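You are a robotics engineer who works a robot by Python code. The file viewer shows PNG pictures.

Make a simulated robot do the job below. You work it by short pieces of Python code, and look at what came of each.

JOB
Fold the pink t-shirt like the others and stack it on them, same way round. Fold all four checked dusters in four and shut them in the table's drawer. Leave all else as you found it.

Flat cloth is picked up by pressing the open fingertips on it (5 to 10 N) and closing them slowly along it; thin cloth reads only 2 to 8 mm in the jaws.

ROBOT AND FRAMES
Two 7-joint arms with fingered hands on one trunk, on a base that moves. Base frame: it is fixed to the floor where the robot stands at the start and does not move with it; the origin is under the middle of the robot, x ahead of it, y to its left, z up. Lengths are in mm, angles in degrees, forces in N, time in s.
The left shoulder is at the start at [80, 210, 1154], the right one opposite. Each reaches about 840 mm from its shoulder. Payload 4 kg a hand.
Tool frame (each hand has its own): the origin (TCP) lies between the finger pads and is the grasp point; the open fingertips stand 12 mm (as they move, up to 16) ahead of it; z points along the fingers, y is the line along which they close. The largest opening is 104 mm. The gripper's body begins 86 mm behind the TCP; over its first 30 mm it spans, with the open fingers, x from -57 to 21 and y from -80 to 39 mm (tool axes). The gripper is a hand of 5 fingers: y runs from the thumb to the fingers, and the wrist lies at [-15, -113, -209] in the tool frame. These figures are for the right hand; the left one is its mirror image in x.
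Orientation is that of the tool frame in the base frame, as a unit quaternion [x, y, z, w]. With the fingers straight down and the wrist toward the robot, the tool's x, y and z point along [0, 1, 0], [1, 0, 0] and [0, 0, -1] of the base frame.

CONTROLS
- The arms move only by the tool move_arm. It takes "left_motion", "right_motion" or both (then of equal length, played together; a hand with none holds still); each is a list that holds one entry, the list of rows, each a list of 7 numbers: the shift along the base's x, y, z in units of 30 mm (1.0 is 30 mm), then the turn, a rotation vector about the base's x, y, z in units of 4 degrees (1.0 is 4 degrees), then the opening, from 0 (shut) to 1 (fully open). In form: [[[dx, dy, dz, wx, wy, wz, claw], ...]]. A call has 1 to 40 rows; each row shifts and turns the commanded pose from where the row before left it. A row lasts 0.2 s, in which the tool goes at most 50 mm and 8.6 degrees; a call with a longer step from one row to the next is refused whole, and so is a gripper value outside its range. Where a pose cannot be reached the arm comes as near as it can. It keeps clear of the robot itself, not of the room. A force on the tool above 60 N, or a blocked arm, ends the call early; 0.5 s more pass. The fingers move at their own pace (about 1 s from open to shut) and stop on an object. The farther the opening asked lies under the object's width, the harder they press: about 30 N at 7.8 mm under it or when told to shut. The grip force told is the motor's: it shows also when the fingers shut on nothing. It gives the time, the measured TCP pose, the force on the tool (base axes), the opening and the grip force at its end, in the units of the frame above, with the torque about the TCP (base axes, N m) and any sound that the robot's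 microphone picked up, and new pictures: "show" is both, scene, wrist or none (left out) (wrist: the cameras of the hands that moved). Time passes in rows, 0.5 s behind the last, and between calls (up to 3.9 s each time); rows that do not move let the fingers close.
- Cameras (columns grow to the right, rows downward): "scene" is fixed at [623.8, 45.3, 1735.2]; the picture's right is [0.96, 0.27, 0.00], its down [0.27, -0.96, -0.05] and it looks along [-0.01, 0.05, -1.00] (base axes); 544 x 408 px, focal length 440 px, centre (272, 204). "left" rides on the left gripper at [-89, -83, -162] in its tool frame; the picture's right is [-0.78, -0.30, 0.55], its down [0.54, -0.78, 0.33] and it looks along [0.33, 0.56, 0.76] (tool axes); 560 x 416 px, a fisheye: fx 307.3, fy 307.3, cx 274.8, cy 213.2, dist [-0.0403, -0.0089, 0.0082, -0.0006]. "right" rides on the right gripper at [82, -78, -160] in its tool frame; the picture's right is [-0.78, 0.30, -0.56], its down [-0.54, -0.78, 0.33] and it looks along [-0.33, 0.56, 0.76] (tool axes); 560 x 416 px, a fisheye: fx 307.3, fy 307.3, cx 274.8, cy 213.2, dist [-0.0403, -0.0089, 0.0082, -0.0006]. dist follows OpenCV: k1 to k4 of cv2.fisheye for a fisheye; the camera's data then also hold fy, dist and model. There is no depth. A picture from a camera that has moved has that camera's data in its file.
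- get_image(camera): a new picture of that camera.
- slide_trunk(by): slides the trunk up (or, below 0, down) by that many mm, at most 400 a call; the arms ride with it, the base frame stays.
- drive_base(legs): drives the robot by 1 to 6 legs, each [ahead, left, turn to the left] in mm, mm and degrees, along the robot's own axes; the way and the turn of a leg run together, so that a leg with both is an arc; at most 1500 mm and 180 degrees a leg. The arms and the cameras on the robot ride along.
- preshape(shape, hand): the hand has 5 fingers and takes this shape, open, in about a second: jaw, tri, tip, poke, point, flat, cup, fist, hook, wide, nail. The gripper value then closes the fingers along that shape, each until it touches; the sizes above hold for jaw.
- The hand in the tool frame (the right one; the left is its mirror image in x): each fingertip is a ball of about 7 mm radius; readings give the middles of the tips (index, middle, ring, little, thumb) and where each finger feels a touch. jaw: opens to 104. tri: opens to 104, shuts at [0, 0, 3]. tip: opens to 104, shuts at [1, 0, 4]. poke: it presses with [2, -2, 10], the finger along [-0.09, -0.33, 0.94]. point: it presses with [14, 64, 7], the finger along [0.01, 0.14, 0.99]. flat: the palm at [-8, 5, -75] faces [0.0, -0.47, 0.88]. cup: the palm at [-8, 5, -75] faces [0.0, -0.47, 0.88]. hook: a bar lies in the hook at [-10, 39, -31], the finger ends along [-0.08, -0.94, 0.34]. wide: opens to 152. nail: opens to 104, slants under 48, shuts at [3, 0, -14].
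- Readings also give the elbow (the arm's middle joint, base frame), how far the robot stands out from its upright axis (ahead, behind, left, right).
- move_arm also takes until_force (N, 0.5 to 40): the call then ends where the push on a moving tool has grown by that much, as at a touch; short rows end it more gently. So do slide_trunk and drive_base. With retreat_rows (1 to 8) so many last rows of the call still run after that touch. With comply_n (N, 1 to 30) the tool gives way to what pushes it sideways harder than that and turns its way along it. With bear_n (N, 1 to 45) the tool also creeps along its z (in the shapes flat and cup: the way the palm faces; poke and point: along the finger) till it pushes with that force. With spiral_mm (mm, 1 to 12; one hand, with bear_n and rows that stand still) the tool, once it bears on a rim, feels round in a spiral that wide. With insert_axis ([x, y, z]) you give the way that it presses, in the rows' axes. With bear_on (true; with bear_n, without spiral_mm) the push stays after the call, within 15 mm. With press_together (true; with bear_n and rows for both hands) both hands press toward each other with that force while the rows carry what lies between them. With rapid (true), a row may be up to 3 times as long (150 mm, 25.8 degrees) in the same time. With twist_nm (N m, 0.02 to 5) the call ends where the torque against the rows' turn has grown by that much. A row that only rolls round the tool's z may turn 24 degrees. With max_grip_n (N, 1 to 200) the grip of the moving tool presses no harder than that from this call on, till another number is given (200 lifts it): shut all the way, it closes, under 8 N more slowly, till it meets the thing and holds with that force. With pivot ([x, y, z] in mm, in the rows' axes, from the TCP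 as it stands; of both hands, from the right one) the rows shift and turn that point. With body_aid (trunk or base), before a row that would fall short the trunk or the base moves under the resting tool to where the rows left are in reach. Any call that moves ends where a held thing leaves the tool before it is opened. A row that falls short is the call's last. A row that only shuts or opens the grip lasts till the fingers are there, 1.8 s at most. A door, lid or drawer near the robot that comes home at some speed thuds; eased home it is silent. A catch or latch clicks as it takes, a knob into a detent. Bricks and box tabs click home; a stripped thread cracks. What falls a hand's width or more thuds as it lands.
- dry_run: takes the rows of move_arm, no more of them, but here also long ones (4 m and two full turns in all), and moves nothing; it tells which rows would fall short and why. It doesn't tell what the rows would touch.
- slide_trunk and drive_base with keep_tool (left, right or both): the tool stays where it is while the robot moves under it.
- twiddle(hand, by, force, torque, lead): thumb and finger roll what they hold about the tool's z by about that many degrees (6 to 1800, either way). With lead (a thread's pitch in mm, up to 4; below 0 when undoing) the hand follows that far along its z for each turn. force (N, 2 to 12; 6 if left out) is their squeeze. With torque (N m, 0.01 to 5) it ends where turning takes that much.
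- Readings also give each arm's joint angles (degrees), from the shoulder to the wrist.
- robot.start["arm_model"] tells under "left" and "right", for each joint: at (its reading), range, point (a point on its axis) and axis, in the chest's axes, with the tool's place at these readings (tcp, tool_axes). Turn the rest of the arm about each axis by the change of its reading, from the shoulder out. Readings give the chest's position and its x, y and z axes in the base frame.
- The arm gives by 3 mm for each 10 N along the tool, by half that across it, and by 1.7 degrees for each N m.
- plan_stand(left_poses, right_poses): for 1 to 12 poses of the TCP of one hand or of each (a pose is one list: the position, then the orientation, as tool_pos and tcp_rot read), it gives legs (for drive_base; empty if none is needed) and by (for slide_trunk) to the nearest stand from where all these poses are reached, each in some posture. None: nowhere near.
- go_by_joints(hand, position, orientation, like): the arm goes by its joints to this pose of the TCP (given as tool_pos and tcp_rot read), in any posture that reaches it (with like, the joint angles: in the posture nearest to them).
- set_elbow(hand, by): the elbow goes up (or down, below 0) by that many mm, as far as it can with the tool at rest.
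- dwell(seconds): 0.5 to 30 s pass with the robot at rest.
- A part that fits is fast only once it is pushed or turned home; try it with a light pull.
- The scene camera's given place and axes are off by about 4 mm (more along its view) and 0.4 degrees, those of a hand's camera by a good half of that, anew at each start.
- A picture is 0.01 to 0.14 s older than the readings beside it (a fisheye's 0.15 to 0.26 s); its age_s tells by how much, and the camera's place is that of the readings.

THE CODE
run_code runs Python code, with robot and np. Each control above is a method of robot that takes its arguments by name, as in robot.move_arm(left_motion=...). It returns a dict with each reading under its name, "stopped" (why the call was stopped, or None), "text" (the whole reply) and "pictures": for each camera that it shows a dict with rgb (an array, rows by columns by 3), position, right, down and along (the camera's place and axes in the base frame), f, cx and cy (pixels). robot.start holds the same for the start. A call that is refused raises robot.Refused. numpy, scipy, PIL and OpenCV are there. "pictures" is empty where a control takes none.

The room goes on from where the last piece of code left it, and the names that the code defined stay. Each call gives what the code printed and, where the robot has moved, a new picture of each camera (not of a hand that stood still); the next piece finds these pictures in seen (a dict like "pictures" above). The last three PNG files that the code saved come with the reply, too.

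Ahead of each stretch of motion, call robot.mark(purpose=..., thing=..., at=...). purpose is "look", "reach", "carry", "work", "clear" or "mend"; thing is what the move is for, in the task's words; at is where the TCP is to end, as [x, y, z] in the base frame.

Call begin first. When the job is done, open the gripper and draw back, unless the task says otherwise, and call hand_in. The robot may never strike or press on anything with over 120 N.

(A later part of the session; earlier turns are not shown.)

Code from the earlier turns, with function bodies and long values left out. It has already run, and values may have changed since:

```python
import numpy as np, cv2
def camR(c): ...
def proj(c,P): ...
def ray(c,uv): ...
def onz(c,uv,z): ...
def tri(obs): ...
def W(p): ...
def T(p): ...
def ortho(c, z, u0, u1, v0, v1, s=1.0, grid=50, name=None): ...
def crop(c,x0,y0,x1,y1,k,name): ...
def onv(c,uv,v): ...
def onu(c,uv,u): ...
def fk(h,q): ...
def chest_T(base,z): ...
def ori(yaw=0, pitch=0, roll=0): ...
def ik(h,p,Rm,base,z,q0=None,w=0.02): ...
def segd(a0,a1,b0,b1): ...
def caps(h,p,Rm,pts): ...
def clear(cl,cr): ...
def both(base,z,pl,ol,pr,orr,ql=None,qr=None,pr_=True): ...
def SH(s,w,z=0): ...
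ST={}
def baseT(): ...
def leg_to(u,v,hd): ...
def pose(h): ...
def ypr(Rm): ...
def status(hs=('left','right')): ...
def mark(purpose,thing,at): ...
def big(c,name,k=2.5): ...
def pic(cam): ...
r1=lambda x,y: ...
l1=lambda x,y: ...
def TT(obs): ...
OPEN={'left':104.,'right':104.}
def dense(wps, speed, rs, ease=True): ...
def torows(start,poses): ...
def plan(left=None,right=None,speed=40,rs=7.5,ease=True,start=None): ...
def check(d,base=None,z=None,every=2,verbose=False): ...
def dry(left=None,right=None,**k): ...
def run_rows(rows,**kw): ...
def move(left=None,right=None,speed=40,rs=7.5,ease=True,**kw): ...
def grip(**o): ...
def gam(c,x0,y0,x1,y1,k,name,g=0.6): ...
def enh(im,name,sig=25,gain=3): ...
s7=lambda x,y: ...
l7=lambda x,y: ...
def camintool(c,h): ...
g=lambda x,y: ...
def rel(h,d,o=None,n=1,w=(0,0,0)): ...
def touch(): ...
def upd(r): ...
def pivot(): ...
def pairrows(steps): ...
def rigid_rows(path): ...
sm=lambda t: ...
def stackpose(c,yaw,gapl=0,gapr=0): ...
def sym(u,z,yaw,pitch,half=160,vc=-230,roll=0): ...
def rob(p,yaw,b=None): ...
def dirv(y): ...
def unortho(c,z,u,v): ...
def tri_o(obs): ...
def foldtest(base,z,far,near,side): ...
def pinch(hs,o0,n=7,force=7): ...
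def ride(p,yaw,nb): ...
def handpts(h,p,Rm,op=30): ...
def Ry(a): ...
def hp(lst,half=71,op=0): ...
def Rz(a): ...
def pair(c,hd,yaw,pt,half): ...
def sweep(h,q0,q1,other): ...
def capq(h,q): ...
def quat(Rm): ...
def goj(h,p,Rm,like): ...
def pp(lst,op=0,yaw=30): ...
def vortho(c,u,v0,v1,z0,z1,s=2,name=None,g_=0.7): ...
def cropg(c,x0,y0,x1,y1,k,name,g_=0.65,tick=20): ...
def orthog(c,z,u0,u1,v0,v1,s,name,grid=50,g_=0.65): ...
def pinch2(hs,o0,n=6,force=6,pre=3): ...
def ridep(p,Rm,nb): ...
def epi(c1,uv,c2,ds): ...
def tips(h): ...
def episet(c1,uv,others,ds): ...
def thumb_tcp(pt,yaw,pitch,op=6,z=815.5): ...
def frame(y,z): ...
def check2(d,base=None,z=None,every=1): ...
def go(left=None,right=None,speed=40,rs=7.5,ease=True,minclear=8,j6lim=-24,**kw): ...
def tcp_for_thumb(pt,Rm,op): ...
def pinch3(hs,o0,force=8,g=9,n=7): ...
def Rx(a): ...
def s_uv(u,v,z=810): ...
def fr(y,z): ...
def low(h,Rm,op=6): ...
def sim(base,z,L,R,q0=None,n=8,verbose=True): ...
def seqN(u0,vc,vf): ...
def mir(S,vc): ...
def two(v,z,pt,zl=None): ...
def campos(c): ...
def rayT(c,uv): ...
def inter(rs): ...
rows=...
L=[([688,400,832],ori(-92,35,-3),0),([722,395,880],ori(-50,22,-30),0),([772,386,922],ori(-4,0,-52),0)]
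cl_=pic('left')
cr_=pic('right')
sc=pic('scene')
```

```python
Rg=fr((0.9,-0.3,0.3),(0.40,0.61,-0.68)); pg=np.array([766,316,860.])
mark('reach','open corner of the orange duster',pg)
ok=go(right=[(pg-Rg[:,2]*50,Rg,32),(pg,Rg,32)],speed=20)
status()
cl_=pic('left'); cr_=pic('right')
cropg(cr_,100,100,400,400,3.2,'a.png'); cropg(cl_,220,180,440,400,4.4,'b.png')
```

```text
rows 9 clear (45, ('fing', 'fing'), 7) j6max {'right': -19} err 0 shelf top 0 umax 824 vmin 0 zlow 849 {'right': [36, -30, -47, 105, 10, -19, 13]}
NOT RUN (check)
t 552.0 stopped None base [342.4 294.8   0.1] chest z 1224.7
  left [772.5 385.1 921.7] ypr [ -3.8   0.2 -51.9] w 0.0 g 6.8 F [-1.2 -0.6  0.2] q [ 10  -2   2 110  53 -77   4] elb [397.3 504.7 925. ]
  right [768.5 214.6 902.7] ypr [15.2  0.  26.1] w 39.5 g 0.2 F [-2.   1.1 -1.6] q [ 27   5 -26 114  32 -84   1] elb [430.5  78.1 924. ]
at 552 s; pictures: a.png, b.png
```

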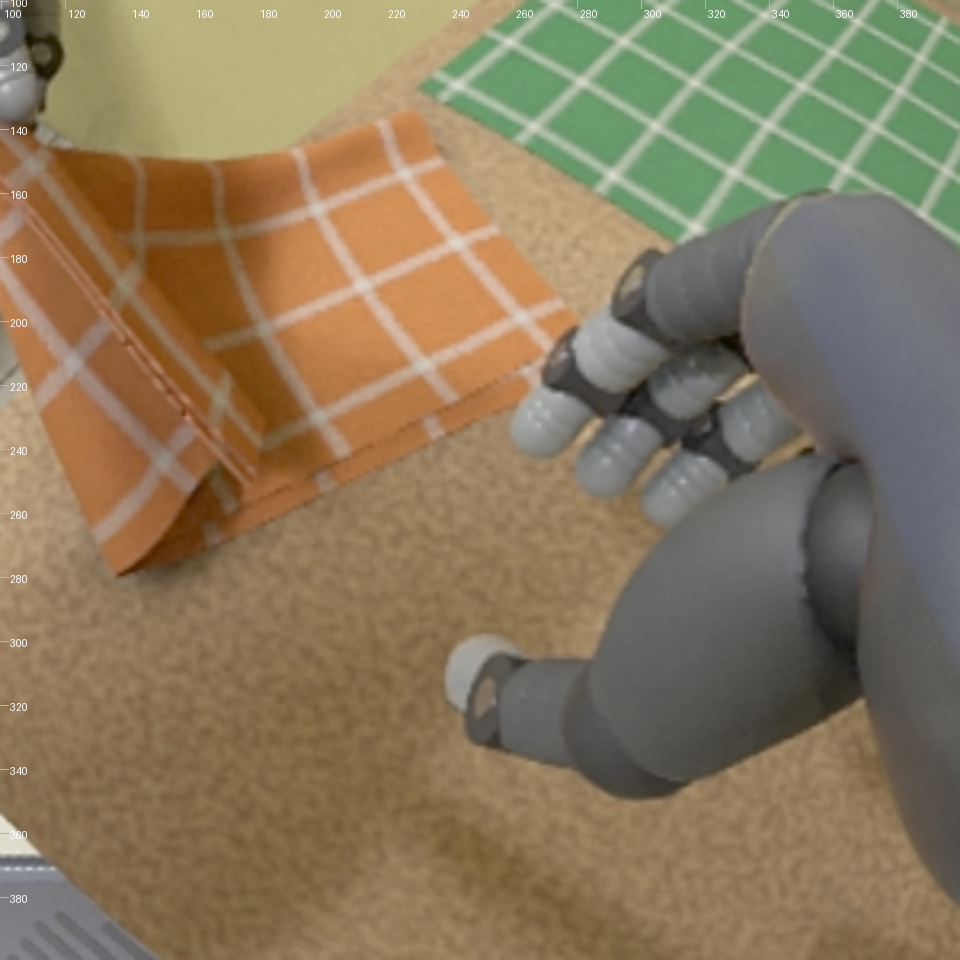

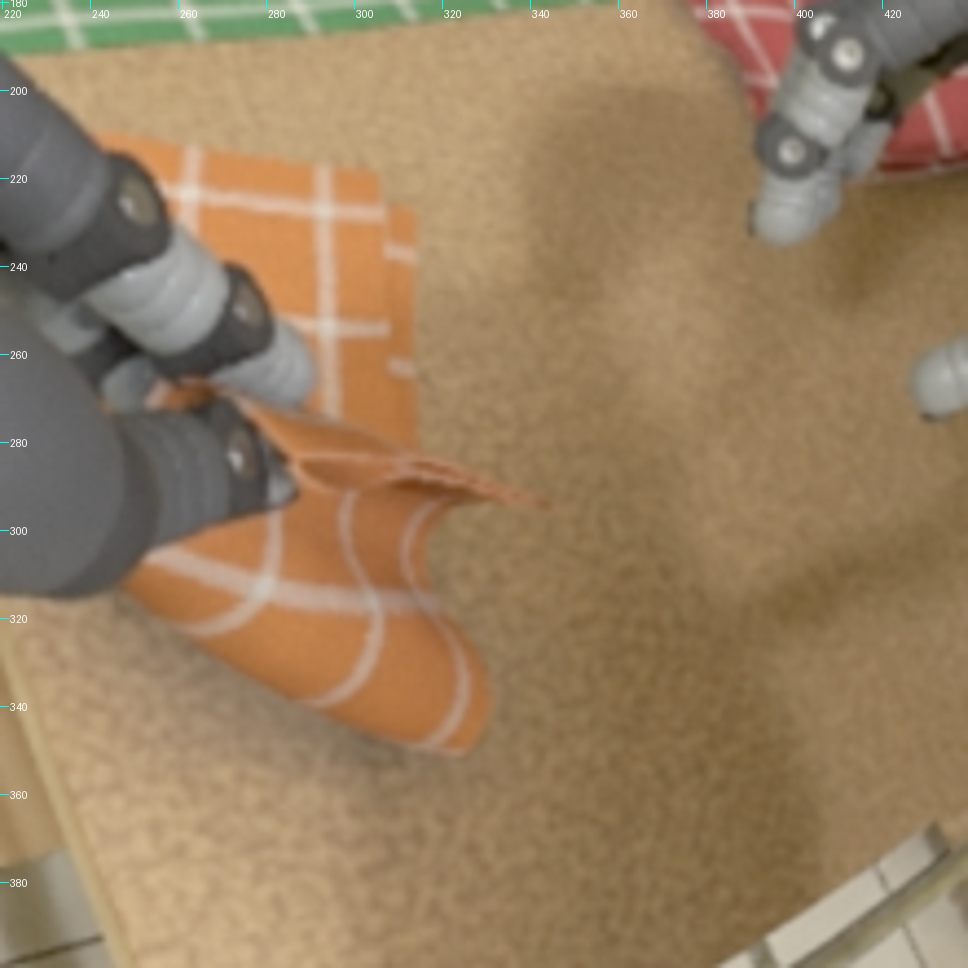

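```python
Rg=fr((0.95,-0.2,0.17),(0.27,0.61,-0.74)); pg=np.array([765,316,859.])
ok=go(right=[(pg-Rg[:,2]*50,Rg,32),(pg,Rg,32)],speed=20)
status()
cl_=pic('left'); cr_=pic('right')
cropg(cr_,100,100,400,400,3.2,'a.png'); cropg(cl_,220,180,440,400,4.4,'b.png')
```

```text
rows 8 clear (45, ('fing', 'fing'), 6) j6max {'right': -33} err 0 shelf top 0 umax 826 vmin 0 zlow 851 {'right': [29, -21, -46, 108, 1, -33, 29]}
  >> right joints allow a turn about the tool's z of: [0.0, -210.0]
t 554.4 stopped None base [342.4 294.8   0.1] chest z 1225.1
  left [772.5 385.5 922. ] ypr [ -4.    0.2 -52. ] w 0.0 g 6.8 F [-0.3 -1.6  0.2] q [ 10  -1   3 110  53 -77   4] elb [398.3 504.4 926. ]
  right [764.9 316.8 858.6] ypr [-12.1  10.2  41.4] w 30.9 g 0.0 F [-1.   0.1  0.1] q [ 29 -23 -44 109   5 -33  24] elb [303.9 141.9 955. ]
at 554 s; pictures: scene, right, a.png, b.png
```

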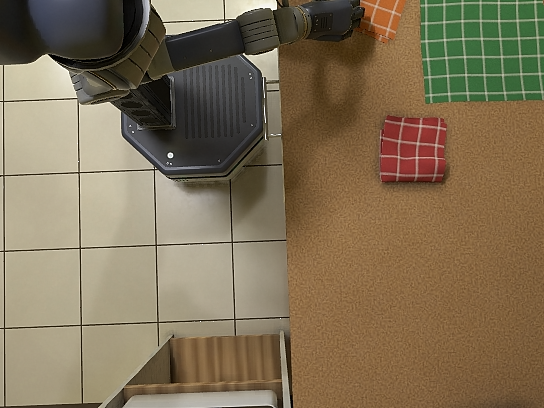

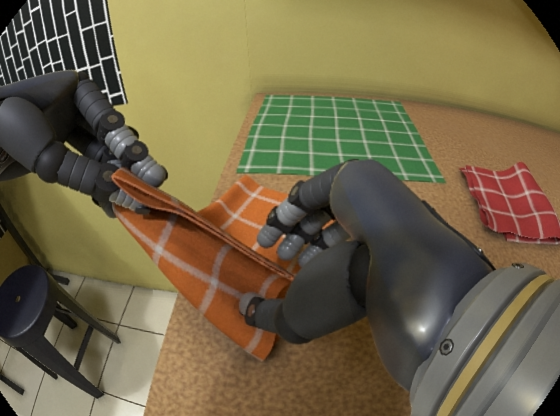

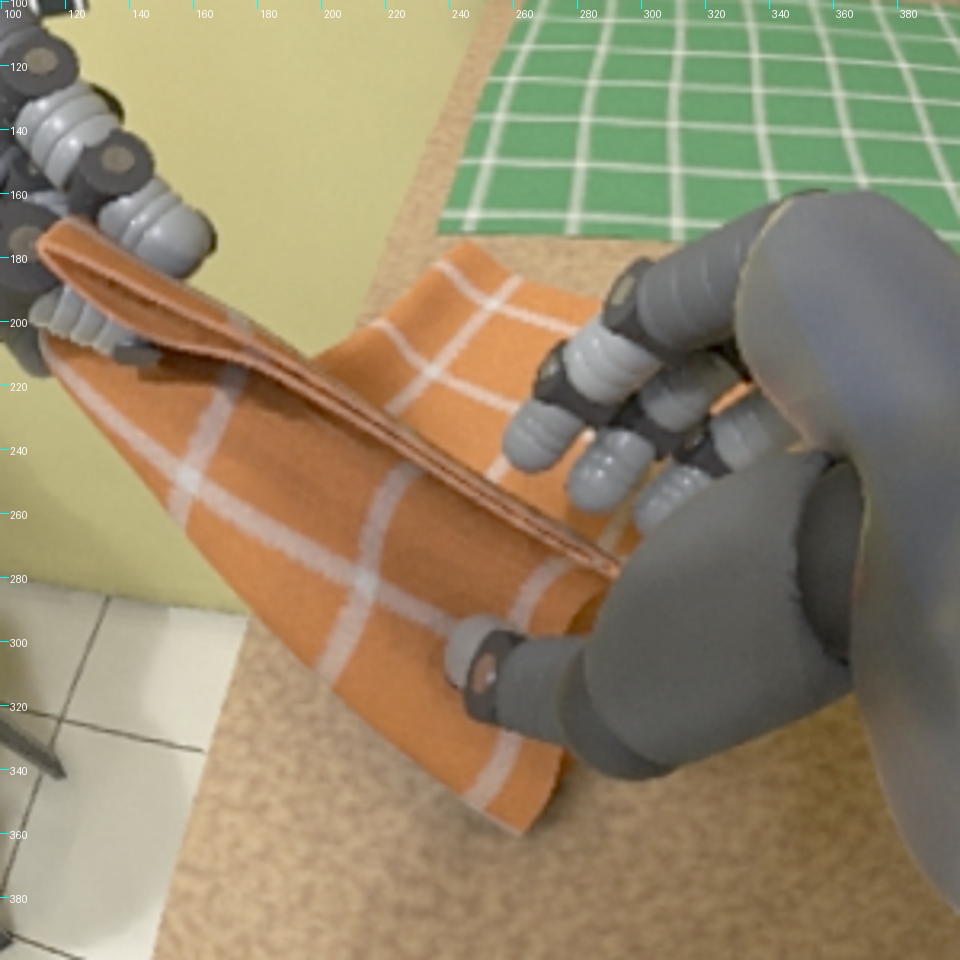

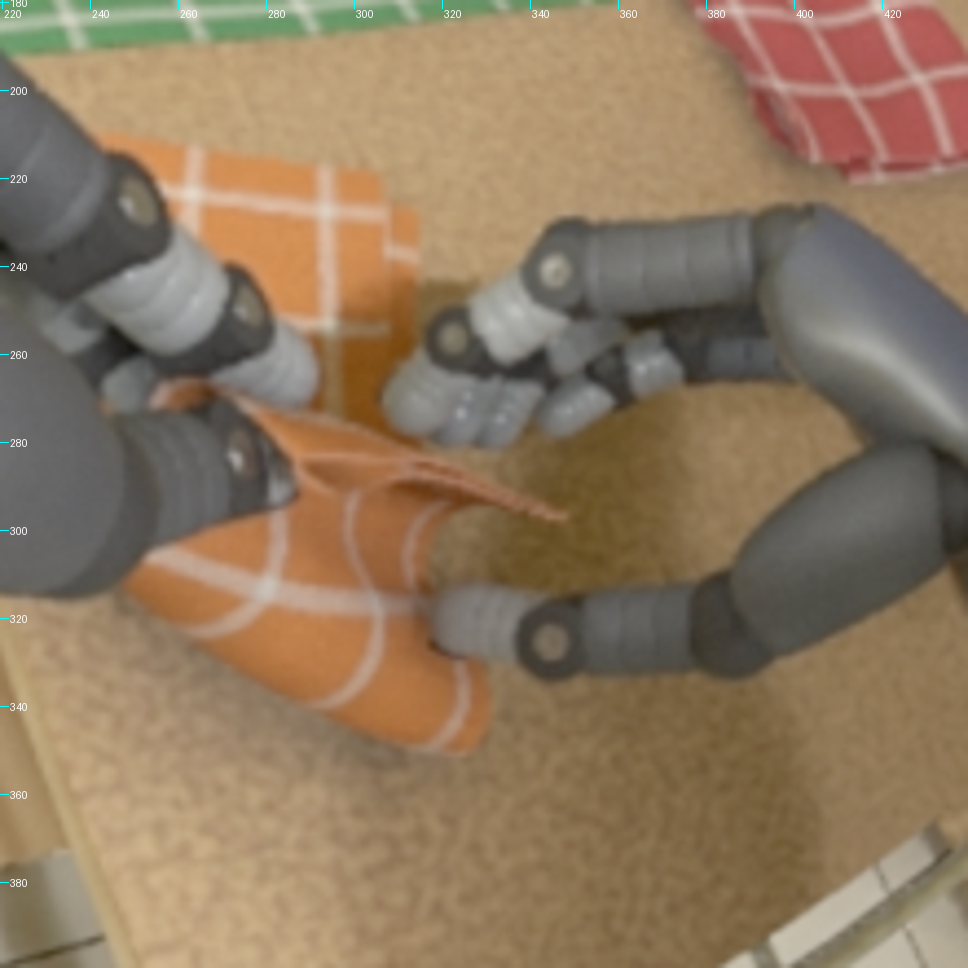

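```python
grip(right=[20,8,0,0,0],max_grip_n=13); status(('right',))
def SP(F,hd,s,l,z): return np.array([F[0],F[1],z])+Rz(hd)@np.array([s,l,0.])
F=(905.5,309); hd=-21
mark('work','second fold of the orange duster',SP(F,hd,-42,-44,825))
L=[([772,392,890],ori(-8,0,-53),0),(SP(F,hd,-110,44,876),Rz(-15)@Ry(-8)@ori(0,0,-53),0),(SP(F,hd,-62,44,841),Rz(-18)@Ry(-20)@ori(0,0,-50),0)]
R=[([757,313,866],ori(-12,2,32),0),(SP(F,hd,-105,-44,862),Rz(-14)@Ry(-8)@ori(0,0,24),0),(SP(F,hd,-48,-44,828),Rz(-17)@Ry(-20)@ori(0,0,18),0)]
print([round(np.linalg.norm(np.array(a[0])-b[0])) for a,b in zip(L,R)],low('left',L[-1][1])[:9],low('right',R[-1][1])[:9])
ok=go(L,R,speed=15)
status()
cl_=pic('left'); cr_=pic('right')
cropg(cr_,60,80,420,416,2.8,'a.png'); cropg(cl_,140,100,480,416,3,'b.png')
```

```text
>> right joints allow a turn about the tool's z of: [0.0, -210.0]
t 557.3 stopped None base [342.4 294.8   0.1] chest z 1225.1
  right [764.8 316.2 859.1] ypr [-12.1  10.1  41.3] w 5.5 g 12.4 F [-0.5  0.1  0.1] q [ 29 -23 -44 109   5 -33  24] elb [303.9 141.9 956. ]
[84, 89, 90] [-9, -21, -31, -32, -5, 8, -5, -15, -21] [-12, -17, -19, -10, -6, 17, 12, 9, 15]
rows 11 clear (39, ('fing', 'fing'), 1) j6max {'left': -78, 'right': -39} err 0 shelf top 908 umax 943 vmin -38 zlow 818 {'left': [7, 31, -2, 62, 47, -86, 1], 'right': [16, 34, -56, 82, 21, -80, 66]}
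  >> left joints allow a turn about the tool's z of: [60.0, -110.0] | right joints allow a turn about the tool's z of: [110.0, -140.0]
t 560.3 stopped None base [342.4 294.8   0.1] chest z 1224.9
  left [863.3 372.1 841.1] ypr [-17.9 -20.  -49.8] w 0.0 g 6.7 F [-1.6 -1.9  1.3] q [  7  30  -2  65  47 -86   2] elb [555.5 526.4 955. ]
  right [845.6 284.9 827.9] ypr [-17.3 -19.9  17.9] w 4.8 g 12.7 F [-0.4  2.7 -0.4] q [ 20  35 -61  85  22 -80  69] elb [574.7  17.1 974. ]
at 560 s; pictures: scene, right, left, a.png, b.png
```

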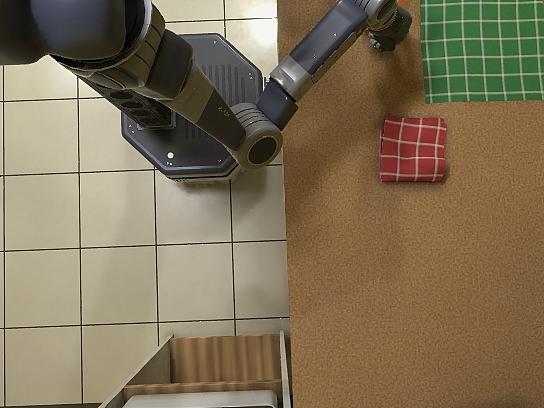

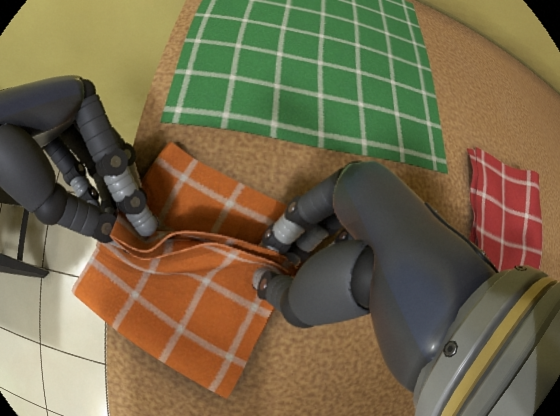

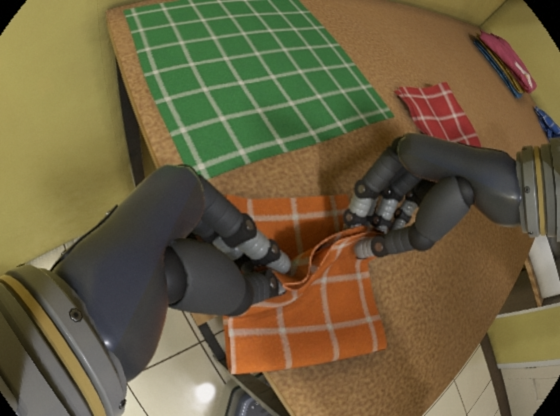

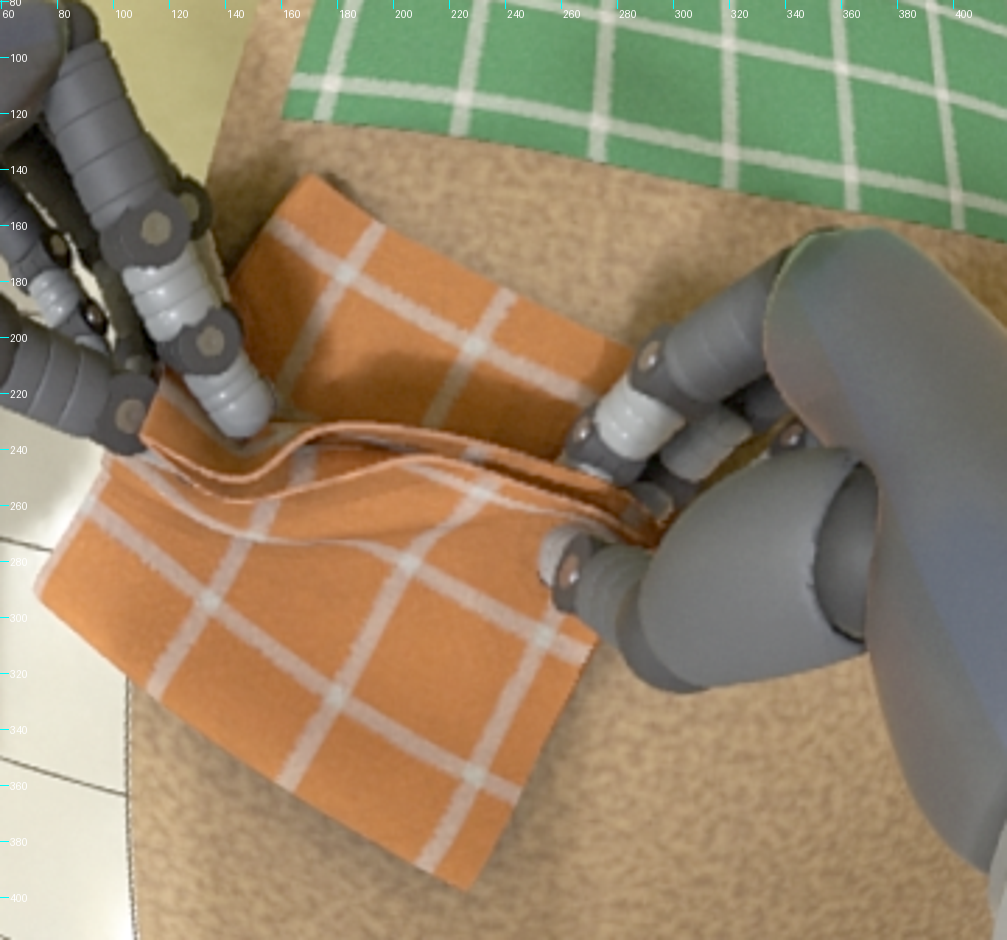

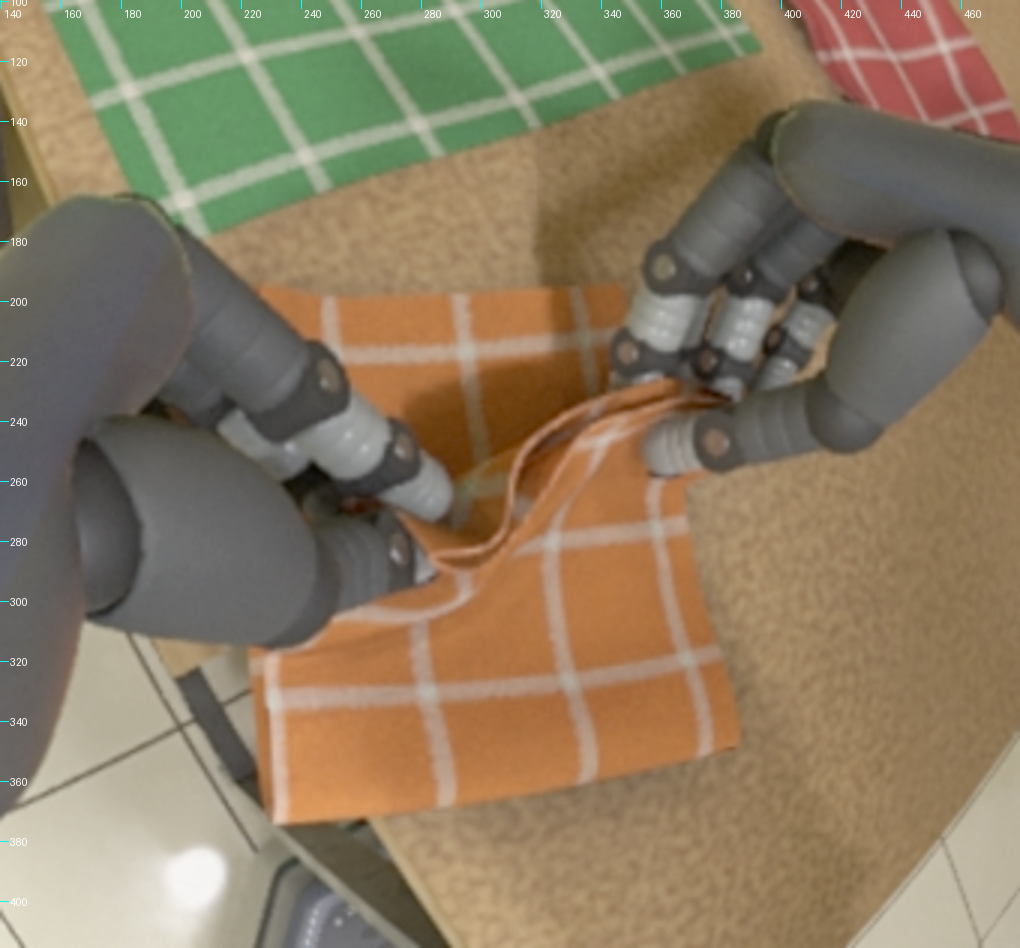

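```python
def Sco(p): q=Rz(-hd)@(np.array(p)-np.array([F[0],F[1],0])); return np.round(q,1)
for n_,a,b in [('foldL',(73,292),(231,374)),('foldR',(227,396),(385,348)),('96L',(135,294),(282,331)),('96R',(229,355),(369,320)),('56R',(254,307),(359,275)),('farL',(171,143),(226,195)),('far16',(229,203),(295,217))]:
    p,e=inter([rayT(cr_,a),rayT(cl_,b)]); print(n_,np.round(p),e,Sco(p))
print(Sco(T(onz(cl_,(347,195),804))))
```

```text
foldL [810. 425. 816.] [1.0, 1.0] [-130.6   74.6  816.3]
foldR [754. 307. 820.] [1.0, 1.0] [-140.8  -55.8  819.9]
96L [818. 376. 814.] [0.8, 0.8] [-105.4   31.4  814.2]
96R [785. 308. 819.] [1.2, 1.2] [-112.   -44.1  818.7]
56R [821. 294. 815.] [0.1, 0.1] [-73.3 -44.7 815.1]
farL [928. 366. 818.] [0.2, 0.2] [  0.3  60.8 818.3]
far16 [891. 318. 809.] [0.4, 0.4] [-16.8   2.9 809.4]
[  3.8 -58.3 804. ]
at 560 s; pictures: none, as the robot has not moved
```

```python
Rl=Rz(-18)@Ry(-20)@ori(0,0,-50); Rr=Rz(-17)@Ry(-20)@ori(0,0,18)
ok=go([(SP(F,hd,-52,47,841),Rl,0)],[(SP(F,hd,-34,-41,828),Rr,0)],speed=10)
mark('clear','orange duster',SP(F,hd,20,47,880))
grip(left=[16,22],right=[18,24])
L=[(SP(F,hd,-25,52,845),Rl,24),(SP(F,hd,8,60,852),Rl,26),(SP(F,hd,25,62,900),Rz(-15)@Ry(-8)@ori(0,0,-40),30)]
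R=[(SP(F,hd,-10,-43,831),Rr,26),(SP(F,hd,20,-47,837),Rr,26),(SP(F,hd,35,-60,890),Rz(-8)@Ry(-8)@ori(0,0,14),30)]
ok=go(L,R,speed=14)
status()
cl_=pic('left'); cr_=pic('right'); sc=pic('scene')
orthog(cl_,808,700,1000,180,460,3,'a.png'); orthog(cr_,808,700,1000,180,460,3,'b.png')
```

```text
rows 2 clear (47, ('fing', 'fing'), 0) j6max {'left': -85, 'right': -78} err 0 shelf top 908 umax 954 vmin -47 zlow 818 {'left': [7, 33, -2, 58, 47, -85, 0], 'right': [17, 39, -59, 79, 25, -78, 68]}
  >> left joints allow a turn about the tool's z of: [60.0, -100.0] | right joints allow a turn about the tool's z of: [100.0, -130.0]
  >> left joints allow a turn about the tool's z of: [60.0, -100.0] | right joints allow a turn about the tool's z of: [100.0, -130.0]
rows 10 clear (49, ('fing', 'fing'), 0) j6max {'left': -77, 'right': -74} err 0 shelf top 1117 umax 1024 vmin -69 zlow 819 {'left': [4, 43, -4, 57, 43, -77, -1], 'right': [21, 47, -59, 80, 27, -76, 54]}
  >> left joints allow a turn about the tool's z of: [60.0, -100.0] | right joints allow a turn about the tool's z of: [110.0, -120.0]
t 569.6 stopped None base [342.4 294.8   0.1] chest z 1225.1
  left [950.6 357.4 900.1] ypr [-15.5  -8.  -40.5] w 29.3 g 0.1 F [-0.9 -2.  -0.1] q [  3  42  -4  60  43 -78   0] elb [607.7 522.2 987. ]
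  right [917.5 240.6 889.2] ypr [-8.1 -8.2 13.9] w 30.2 g 0.0 F [-0.7  1.7 -0.3] q [ 23  47 -61  82  27 -77  54] elb [ 613.9   -8.1 1012. ]
at 570 s; pictures: scene, right, left, a.png, b.png
```

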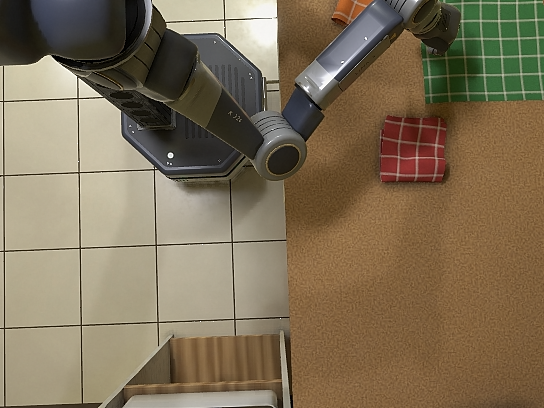

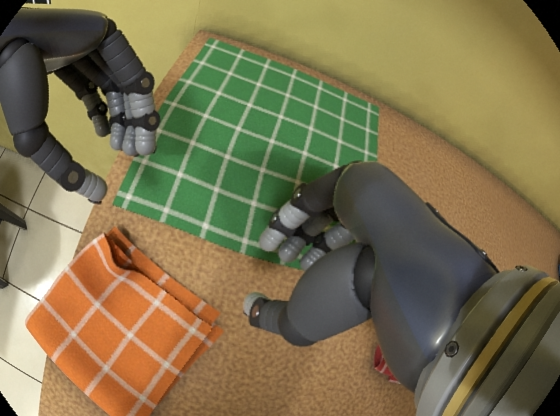

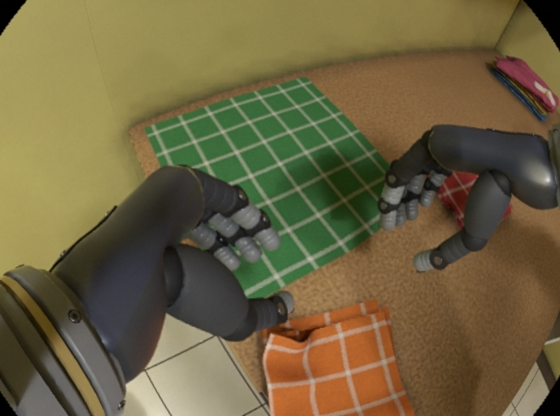

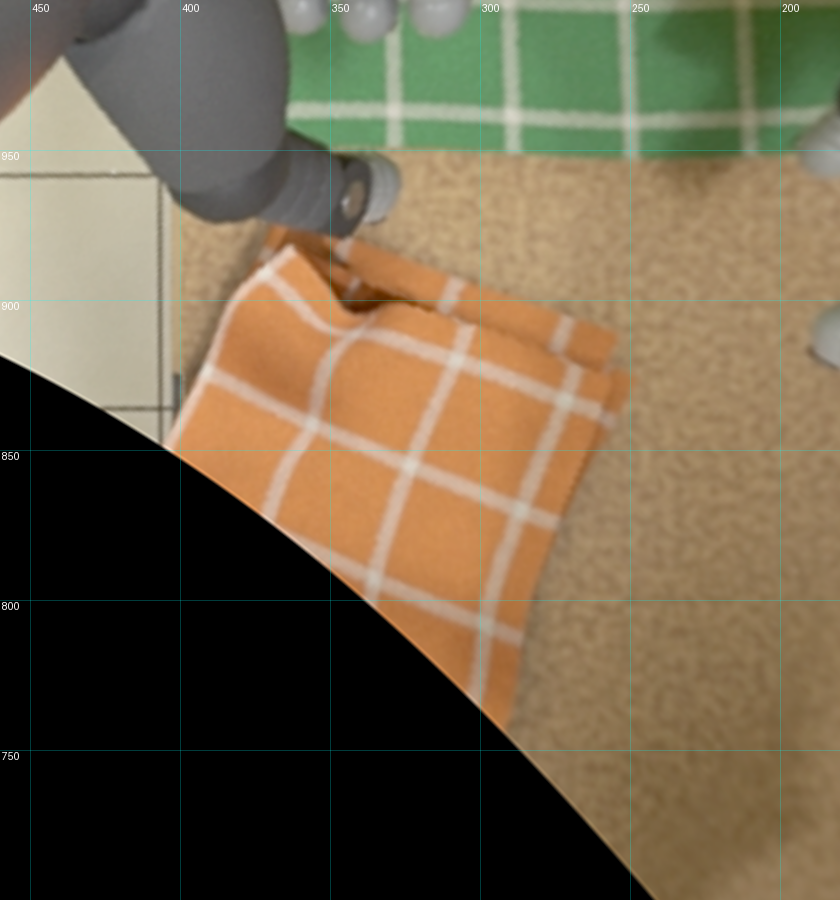

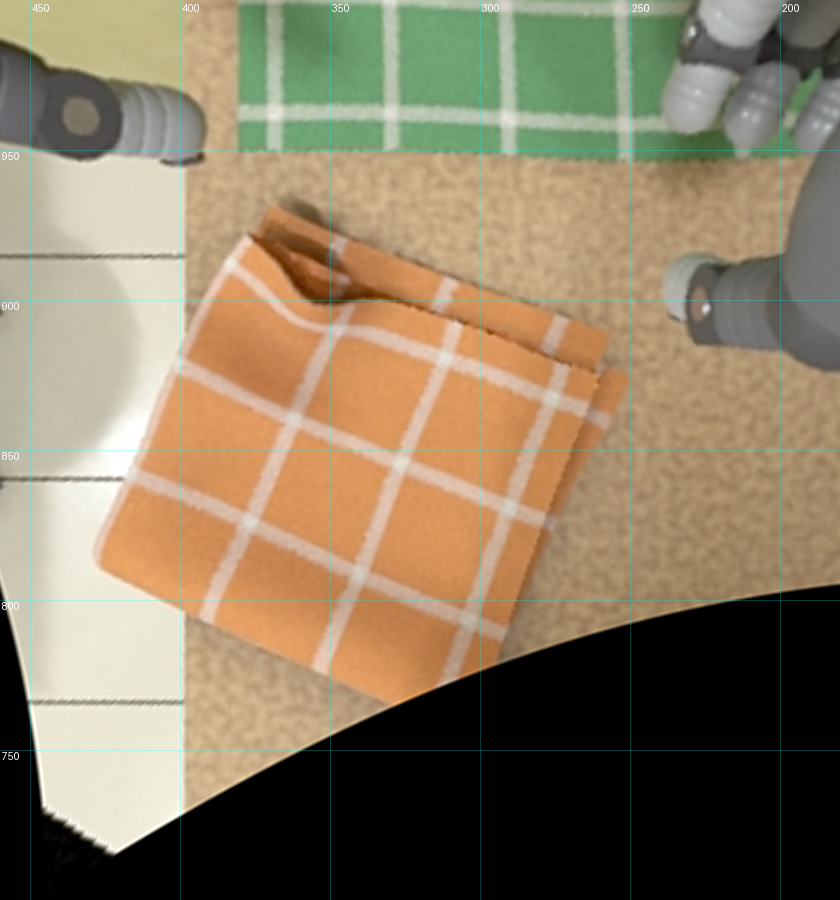

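```python
nb=(425,246,0)
mark('reach','middle line of the green duster',[1101,358,870])
pl,Rl=ridep([1101,358,872],ori(0,1.5,0),nb); pr,Rr=ridep([1101,133,872],ori(0,1.5,0),nb); print(pl,pr)
ok=go([(pl,Rl,54)],[(pr,Rr,54)],speed=30)
if ok: upd(robot.drive_base(legs=[leg_to(*nb)]))
status()
sc=pic('scene'); cl_=pic('left'); cr_=pic('right')
orthog(cl_,800,920,1260,80,420,2.5,'a.png'); orthog(cr_,800,920,1260,80,420,2.5,'b.png')
```

```text
[1018.2  408.   872. ] [1018.6  183.   872. ]
rows 7 clear (11, ('cam', 'cam'), 6) j6max {'left': -64, 'right': -60} err 0 shelf top 1139 umax 1072 vmin -71 zlow 887 {'left': [-1, 46, -18, 57, 2, -64, 18], 'right': [16, 57, -63, 57, 26, -60, 37]}
  >> left joints allow a turn about the tool's z of: [80.0, -70.0] | right joints allow a turn about the tool's z of: [70.0, -80.0]
t 575.6 stopped stopped in leg 1: the robot was blocked (the scanner: something stands in the base's way); the commanded pose is now the measured one base [403.  266.    0.5] chest z 1225.2
  left [1076.   372.3  871.8] ypr [0.3 1.5 0.1] w 53.5 g 0.0 F [-0.5 -1.1 -1.8] q [ -2  44 -18  60   1 -65  19] elb [679.1 476.2 998. ]
  right [1076.1  146.6  872.2] ypr [-0.1  1.6  0. ] w 53.1 g 0.1 F [ 0.   1.4 -0.9] q [ 19  56 -63  61  25 -61  38] elb [ 708.5  -40.5 1050. ]
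at 576 s; pictures: scene, right, left, a.png, b.png
```

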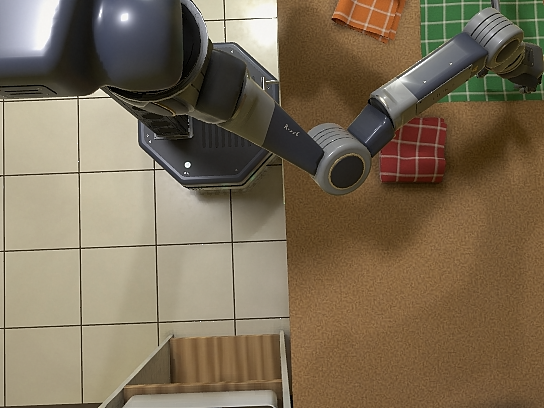

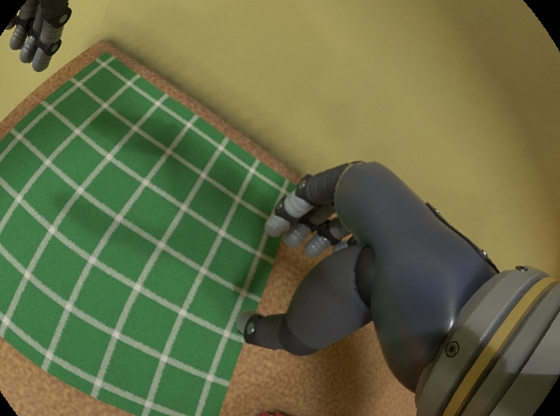

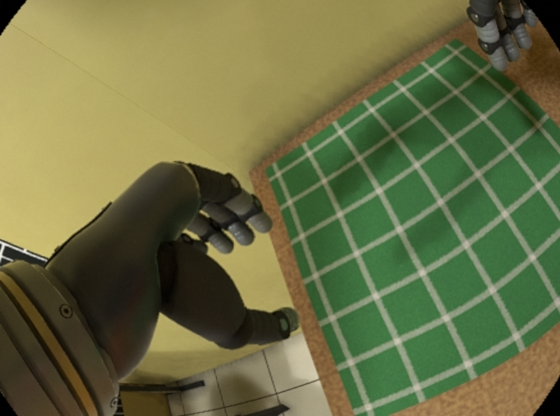

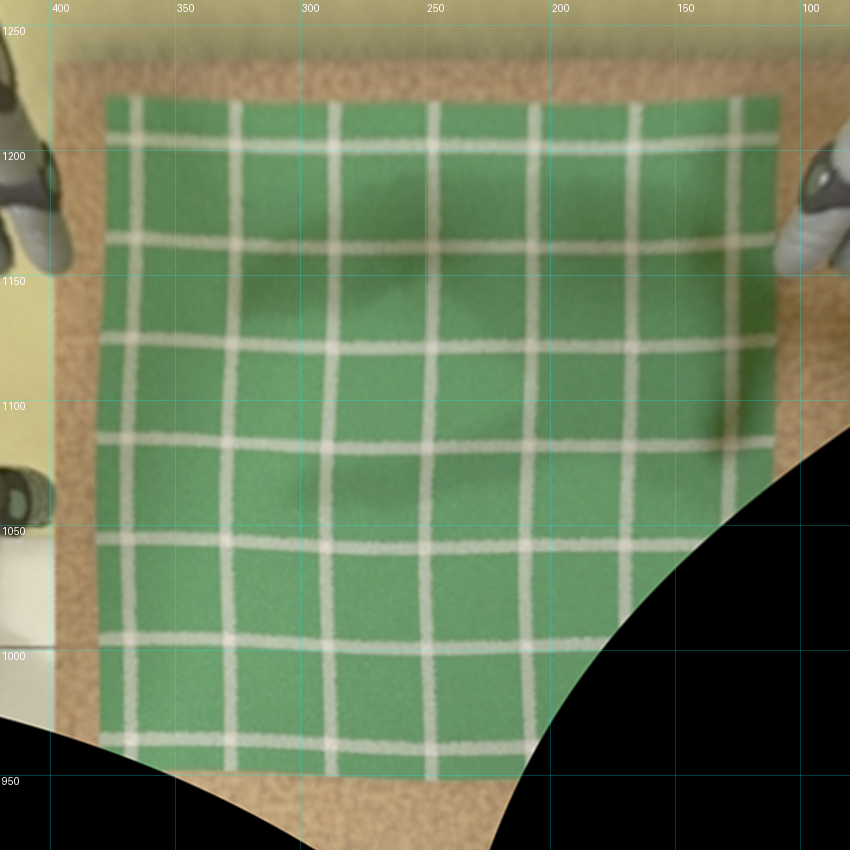

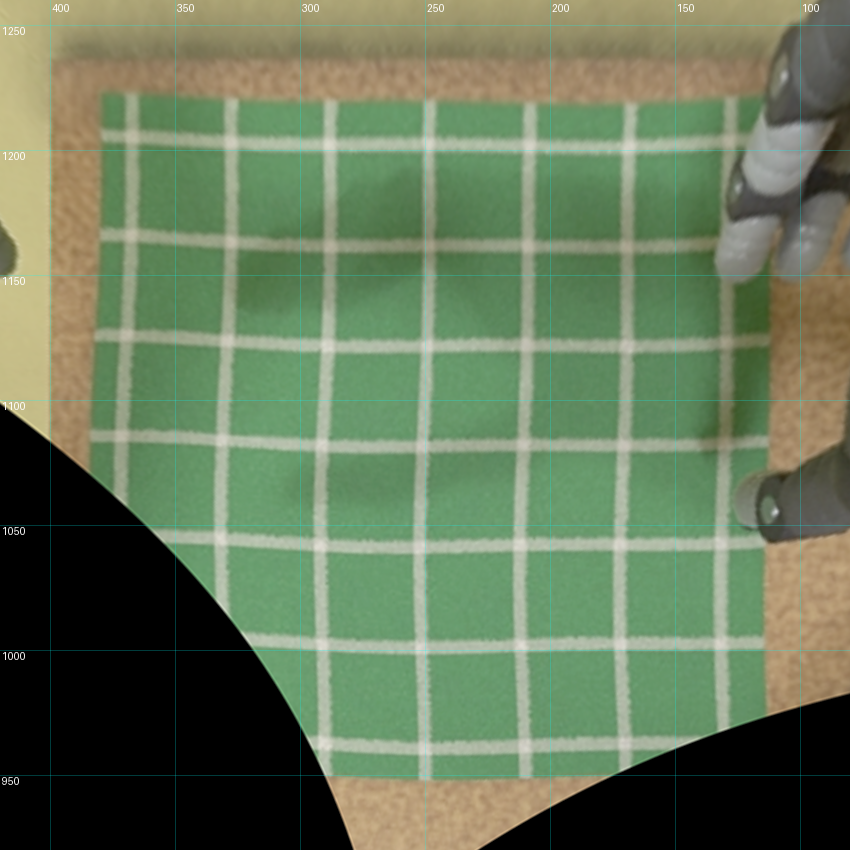

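```python
ok=go([([1101,358,835],ori(0,1.5,0),54),([1102,358,816.5],ori(0,1.5,0),54)],[([1100,133,835],ori(0,1.5,0),54),([1101,133,816.5],ori(0,1.5,0),54)],speed=22)
status()
if ok:
    mark('work','pinch the middle line of the green duster',[1102,358,812])
    pinch3(('left','right'),{'left':54,'right':54},force=8,g=9)
cl_=pic('left'); cr_=pic('right')
cropg(cr_,0,60,400,416,2.5,'a.png'); cropg(cl_,160,60,560,416,2.5,'b.png')
```

```text
rows 4 clear (11, ('cam', 'cam'), 0) j6max {'left': -50, 'right': -48} err 0 shelf top 1122 umax 1155 vmin -95 zlow 832 {'left': [-6, 50, -18, 38, 1, -50, 21], 'right': [14, 56, -62, 43, 28, -48, 33]}
  >> left joints allow a turn about the tool's z of: [50.0, -50.0] | right joints allow a turn about the tool's z of: [60.0, -50.0] | stops so far: 1
t 576.9 stopped None base [403.  266.    0.5] chest z 1225.2
  left [1101.6  357.7  815.9] ypr [0.3 1.5 0.1] w 53.5 g 0.1 F [ 0.1 -1.7 -0.1] q [ -5  48 -18  42   0 -52  22] elb [ 692.8  463.4 1011. ]
  right [1101.   132.7  816.6] ypr [-0.1  1.6  0. ] w 53.1 g 0.0 F [ 0.3 -0.5  1.2] q [ 14  55 -61  46  26 -49  34] elb [ 712.4  -21.8 1046. ]
  >> left joints allow a turn about the tool's z of: [50.0, -40.0] | right joints allow a turn about the tool's z of: [50.0, -50.0] | stops so far: 1
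t 578.2 stopped None base [403.  266.    0.5] chest z 1225.4
  left [1103.4  357.1  812. ] ypr [0.3 1.4 0. ] w 55.7 g 0.0 F [-0.8 -1.6  8.3] q [ -5  49 -18  40   0 -51  22] elb [ 696.3  461.2 1014. ]
  right [1101.4  133.5  812.8] ypr [0.  1.6 0. ] w 53.8 g 0.1 F [-0.3 -0.6  7.5] q [ 14  55 -61  44  26 -48  33] elb [ 713.7  -18.  1047. ]
{'left': [[-5.8, 33.9, 3.9], [11.1, 33.8, 3.6], [28.0, 34.6, 0.1], [42.2, 37.1, -12.2], [1.7, -36.0, 3.2]], 'right': [[6.1, 34.6, 4.6], [-11.4, 33.8, 4.6], [-28.4, 33.7, 0.5], [-41.7, 37.0, -12.6], [0.8, -34.9, 3.3]]}
  >> left joints allow a turn about the tool's z of: [50.0, -40.0] | right joints allow a turn about the tool's z of: [50.0, -50.0] | stops so far: 1 | stopped in row 3 (right hand): the held thing left the tool; the commanded pose is now the measured one
t 581.0 stopped stopped in row 3 (right hand): the held thing left the tool; the commanded pose is now the measured one base [403.2 266.1   0.4] chest z 1225.0
  left [1103.1  356.3  810.5] ypr [0.2 1.1 0.1] w 28.3 g 8.9 F [-0.7 -0.5 -0.3] q [ -5  49 -18  40   0 -51  22] elb [ 695.3  461.4 1013. ]
  right [1101.2  133.9  812.1] ypr [ 0.   1.1 -0. ] w 27.4 g 9.9 F [-1.7 -0.1  0.7] q [ 14  55 -61  44  26 -49  33] elb [ 713.7  -18.  1046. ]
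{'left': [[-5.8, 13.9, 2.2], [10.8, 20.3, 3.2], [28.1, 17.0, 0.4], [43.2, 19.2, -12.0], [-0.8, -16.4, 1.1]], 'right': [[6.3, 17.2, 3.0], [-11.4, 21.6, 2.8], [-27.6, 18.2, 0.2], [-42.7, 20.3, -12.1], [0.4, -17.1, 2.0]]}
at 581 s; pictures: scene, right, left, a.png, b.png
```

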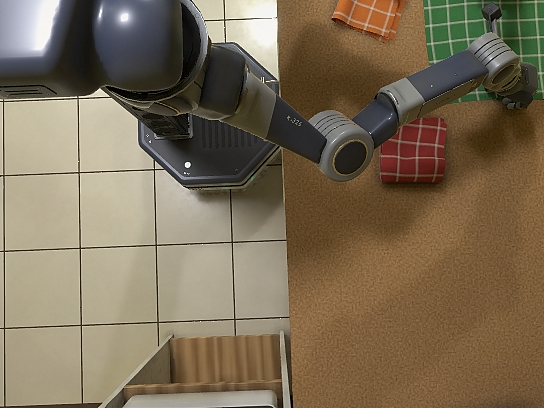

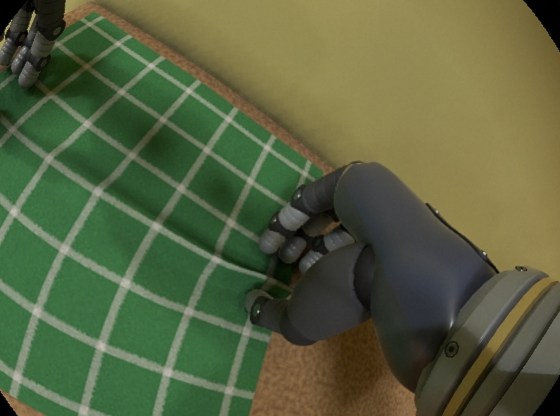

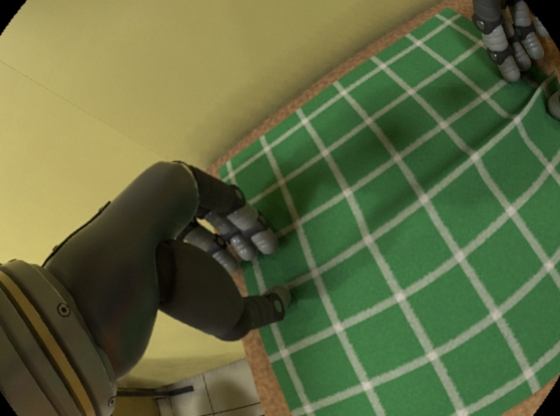

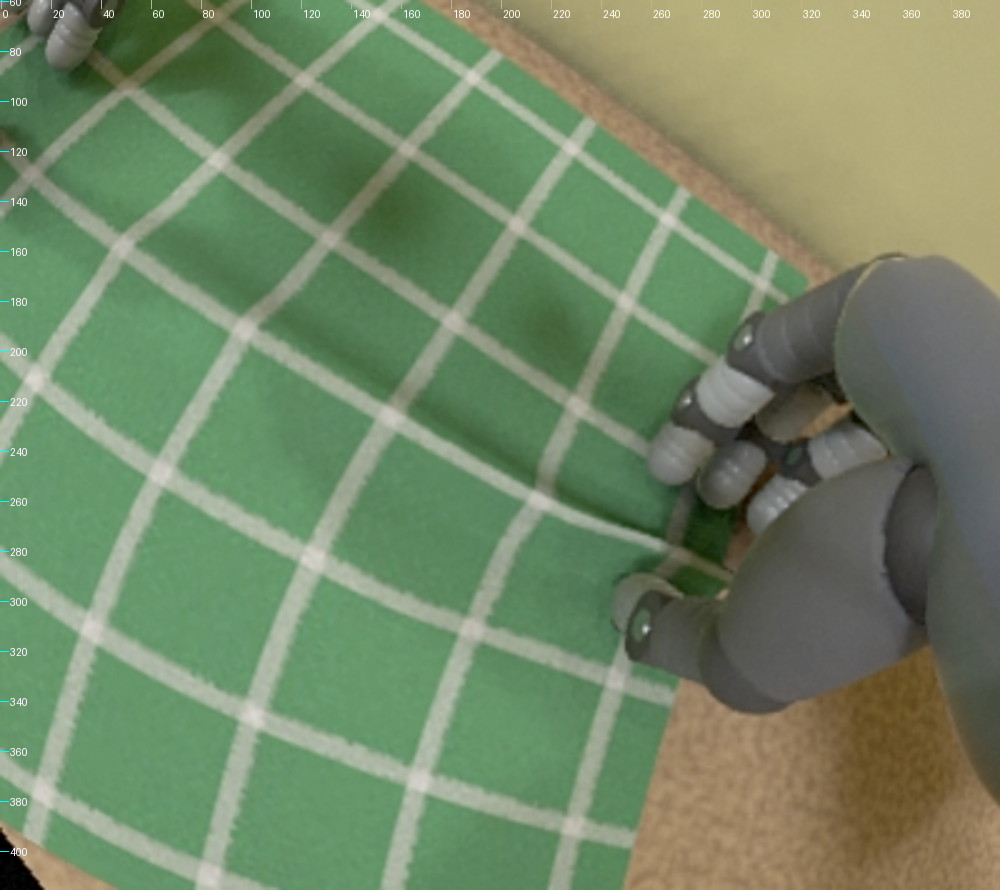

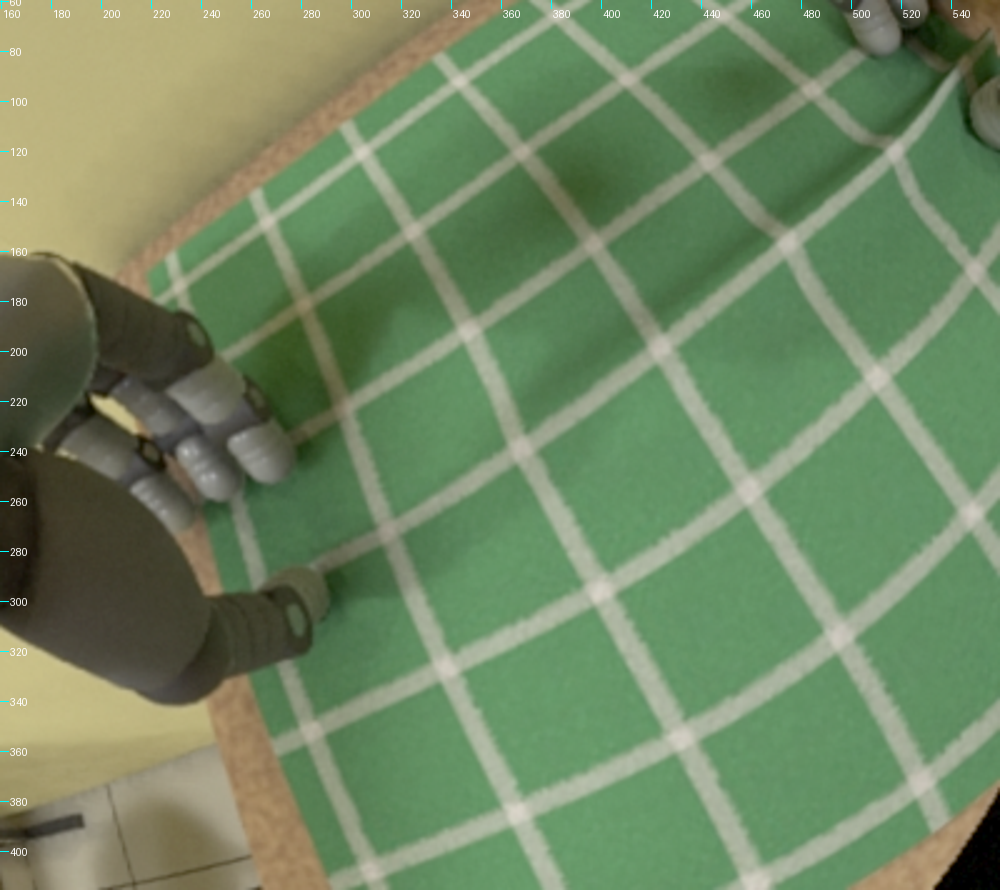

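```python
mark('mend','pinch the middle line of the green duster',[1101,356,812])
OPEN['right']=27; OPEN['left']=28
run_rows({'left':rel('left',(0,0,7),28)+rel('left',(-1,0,0),54,2)+rel('left',(0,0,-2),54),'right':rel('right',(0,0,0),27,4)})
status()
grip(left=[54]*4,right=[27]*4,bear_n=9.5,max_grip_n=10); status()
grip(left=list(np.linspace(54,0,8)[1:])+[0,0,0],right=list(np.linspace(27,0,8)[1:])+[0,0,0],bear_n=9.5,max_grip_n=10); status(); print(ST['left_fingertips'],ST['right_fingertips'])
cl_=pic('left'); cr_=pic('right')
cropg(cr_,0,60,400,416,2.5,'a.png'); cropg(cl_,160,60,560,416,2.5,'b.png')
```

```text
>> left joints allow a turn about the tool's z of: [50.0, -50.0] | right joints allow a turn about the tool's z of: [50.0, -50.0] | stops so far: 1
t 583.0 stopped None base [403.  266.    0.5] chest z 1225.2
  left [1101.1  356.6  815.3] ypr [0.2 1.2 0.1] w 52.6 g 0.0 F [-0.9 -0.  -1.8] q [ -5  48 -18  42   0 -52  22] elb [ 693.5  462.1 1012. ]
  right [1101.8  133.6  812.9] ypr [ 0.   1.3 -0. ] w 28.1 g 0.0 F [ 1.3 -0.3  3. ] q [ 14  55 -61  44  26 -48  33] elb [ 713.3  -19.  1047. ]
  >> left joints allow a turn about the tool's z of: [50.0, -40.0] | right joints allow a turn about the tool's z of: [50.0, -50.0] | stops so far: 1
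t 584.3 stopped None base [403.  266.    0.5] chest z 1225.3
  left [1102.6  356.   811.8] ypr [ 0.1  1.1 -0. ] w 54.9 g 0.0 F [-1.8 -0.7 10.2] q [ -6  49 -18  39   0 -51  22] elb [ 697.  460. 1016.]
  right [1101.9  134.1  813. ] ypr [0.  1.3 0.1] w 27.0 g 0.0 F [-0.2 -0.4 10.2] q [ 13  56 -61  43  27 -48  33] elb [ 715.2  -16.4 1048. ]
  >> left joints allow a turn about the tool's z of: [50.0, -40.0] | right joints allow a turn about the tool's z of: [50.0, -50.0] | stops so far: 1 | stopped in row 1 (left hand): the held thing left the tool; the commanded pose is now the measured one
t 585.8 stopped stopped in row 1 (left hand): the held thing left the tool; the commanded pose is now the measured one base [403.1 266.1   0.5] chest z 1225.0
  left [1103.8  355.1  811.5] ypr [ 0.   0.7 -0. ] w 44.8 g 0.0 F [ 1.4 -1.7  1.8] q [ -6  49 -18  39   0 -51  21] elb [ 697.9  459.7 1016. ]
  right [1104.2  134.1  811.5] ypr [0.  1.8 0. ] w 18.5 g 2.9 F [0.9 0.3 3. ] q [ 13  55 -61  44  26 -48  33] elb [ 714.   -17.1 1046. ]
[[-6.1, 29.6, 4.2], [11.2, 30.2, 5.0], [27.5, 31.1, 0.5], [41.7, 33.3, -11.7], [-0.6, -30.5, 2.9]] [[5.9, 14.2, 2.9], [-11.0, 15.7, 3.0], [-28.6, 12.4, 0.2], [-43.1, 14.2, -11.6], [1.1, -11.2, 1.5]]
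at 586 s; pictures: scene, right, left, a.png, b.png
```

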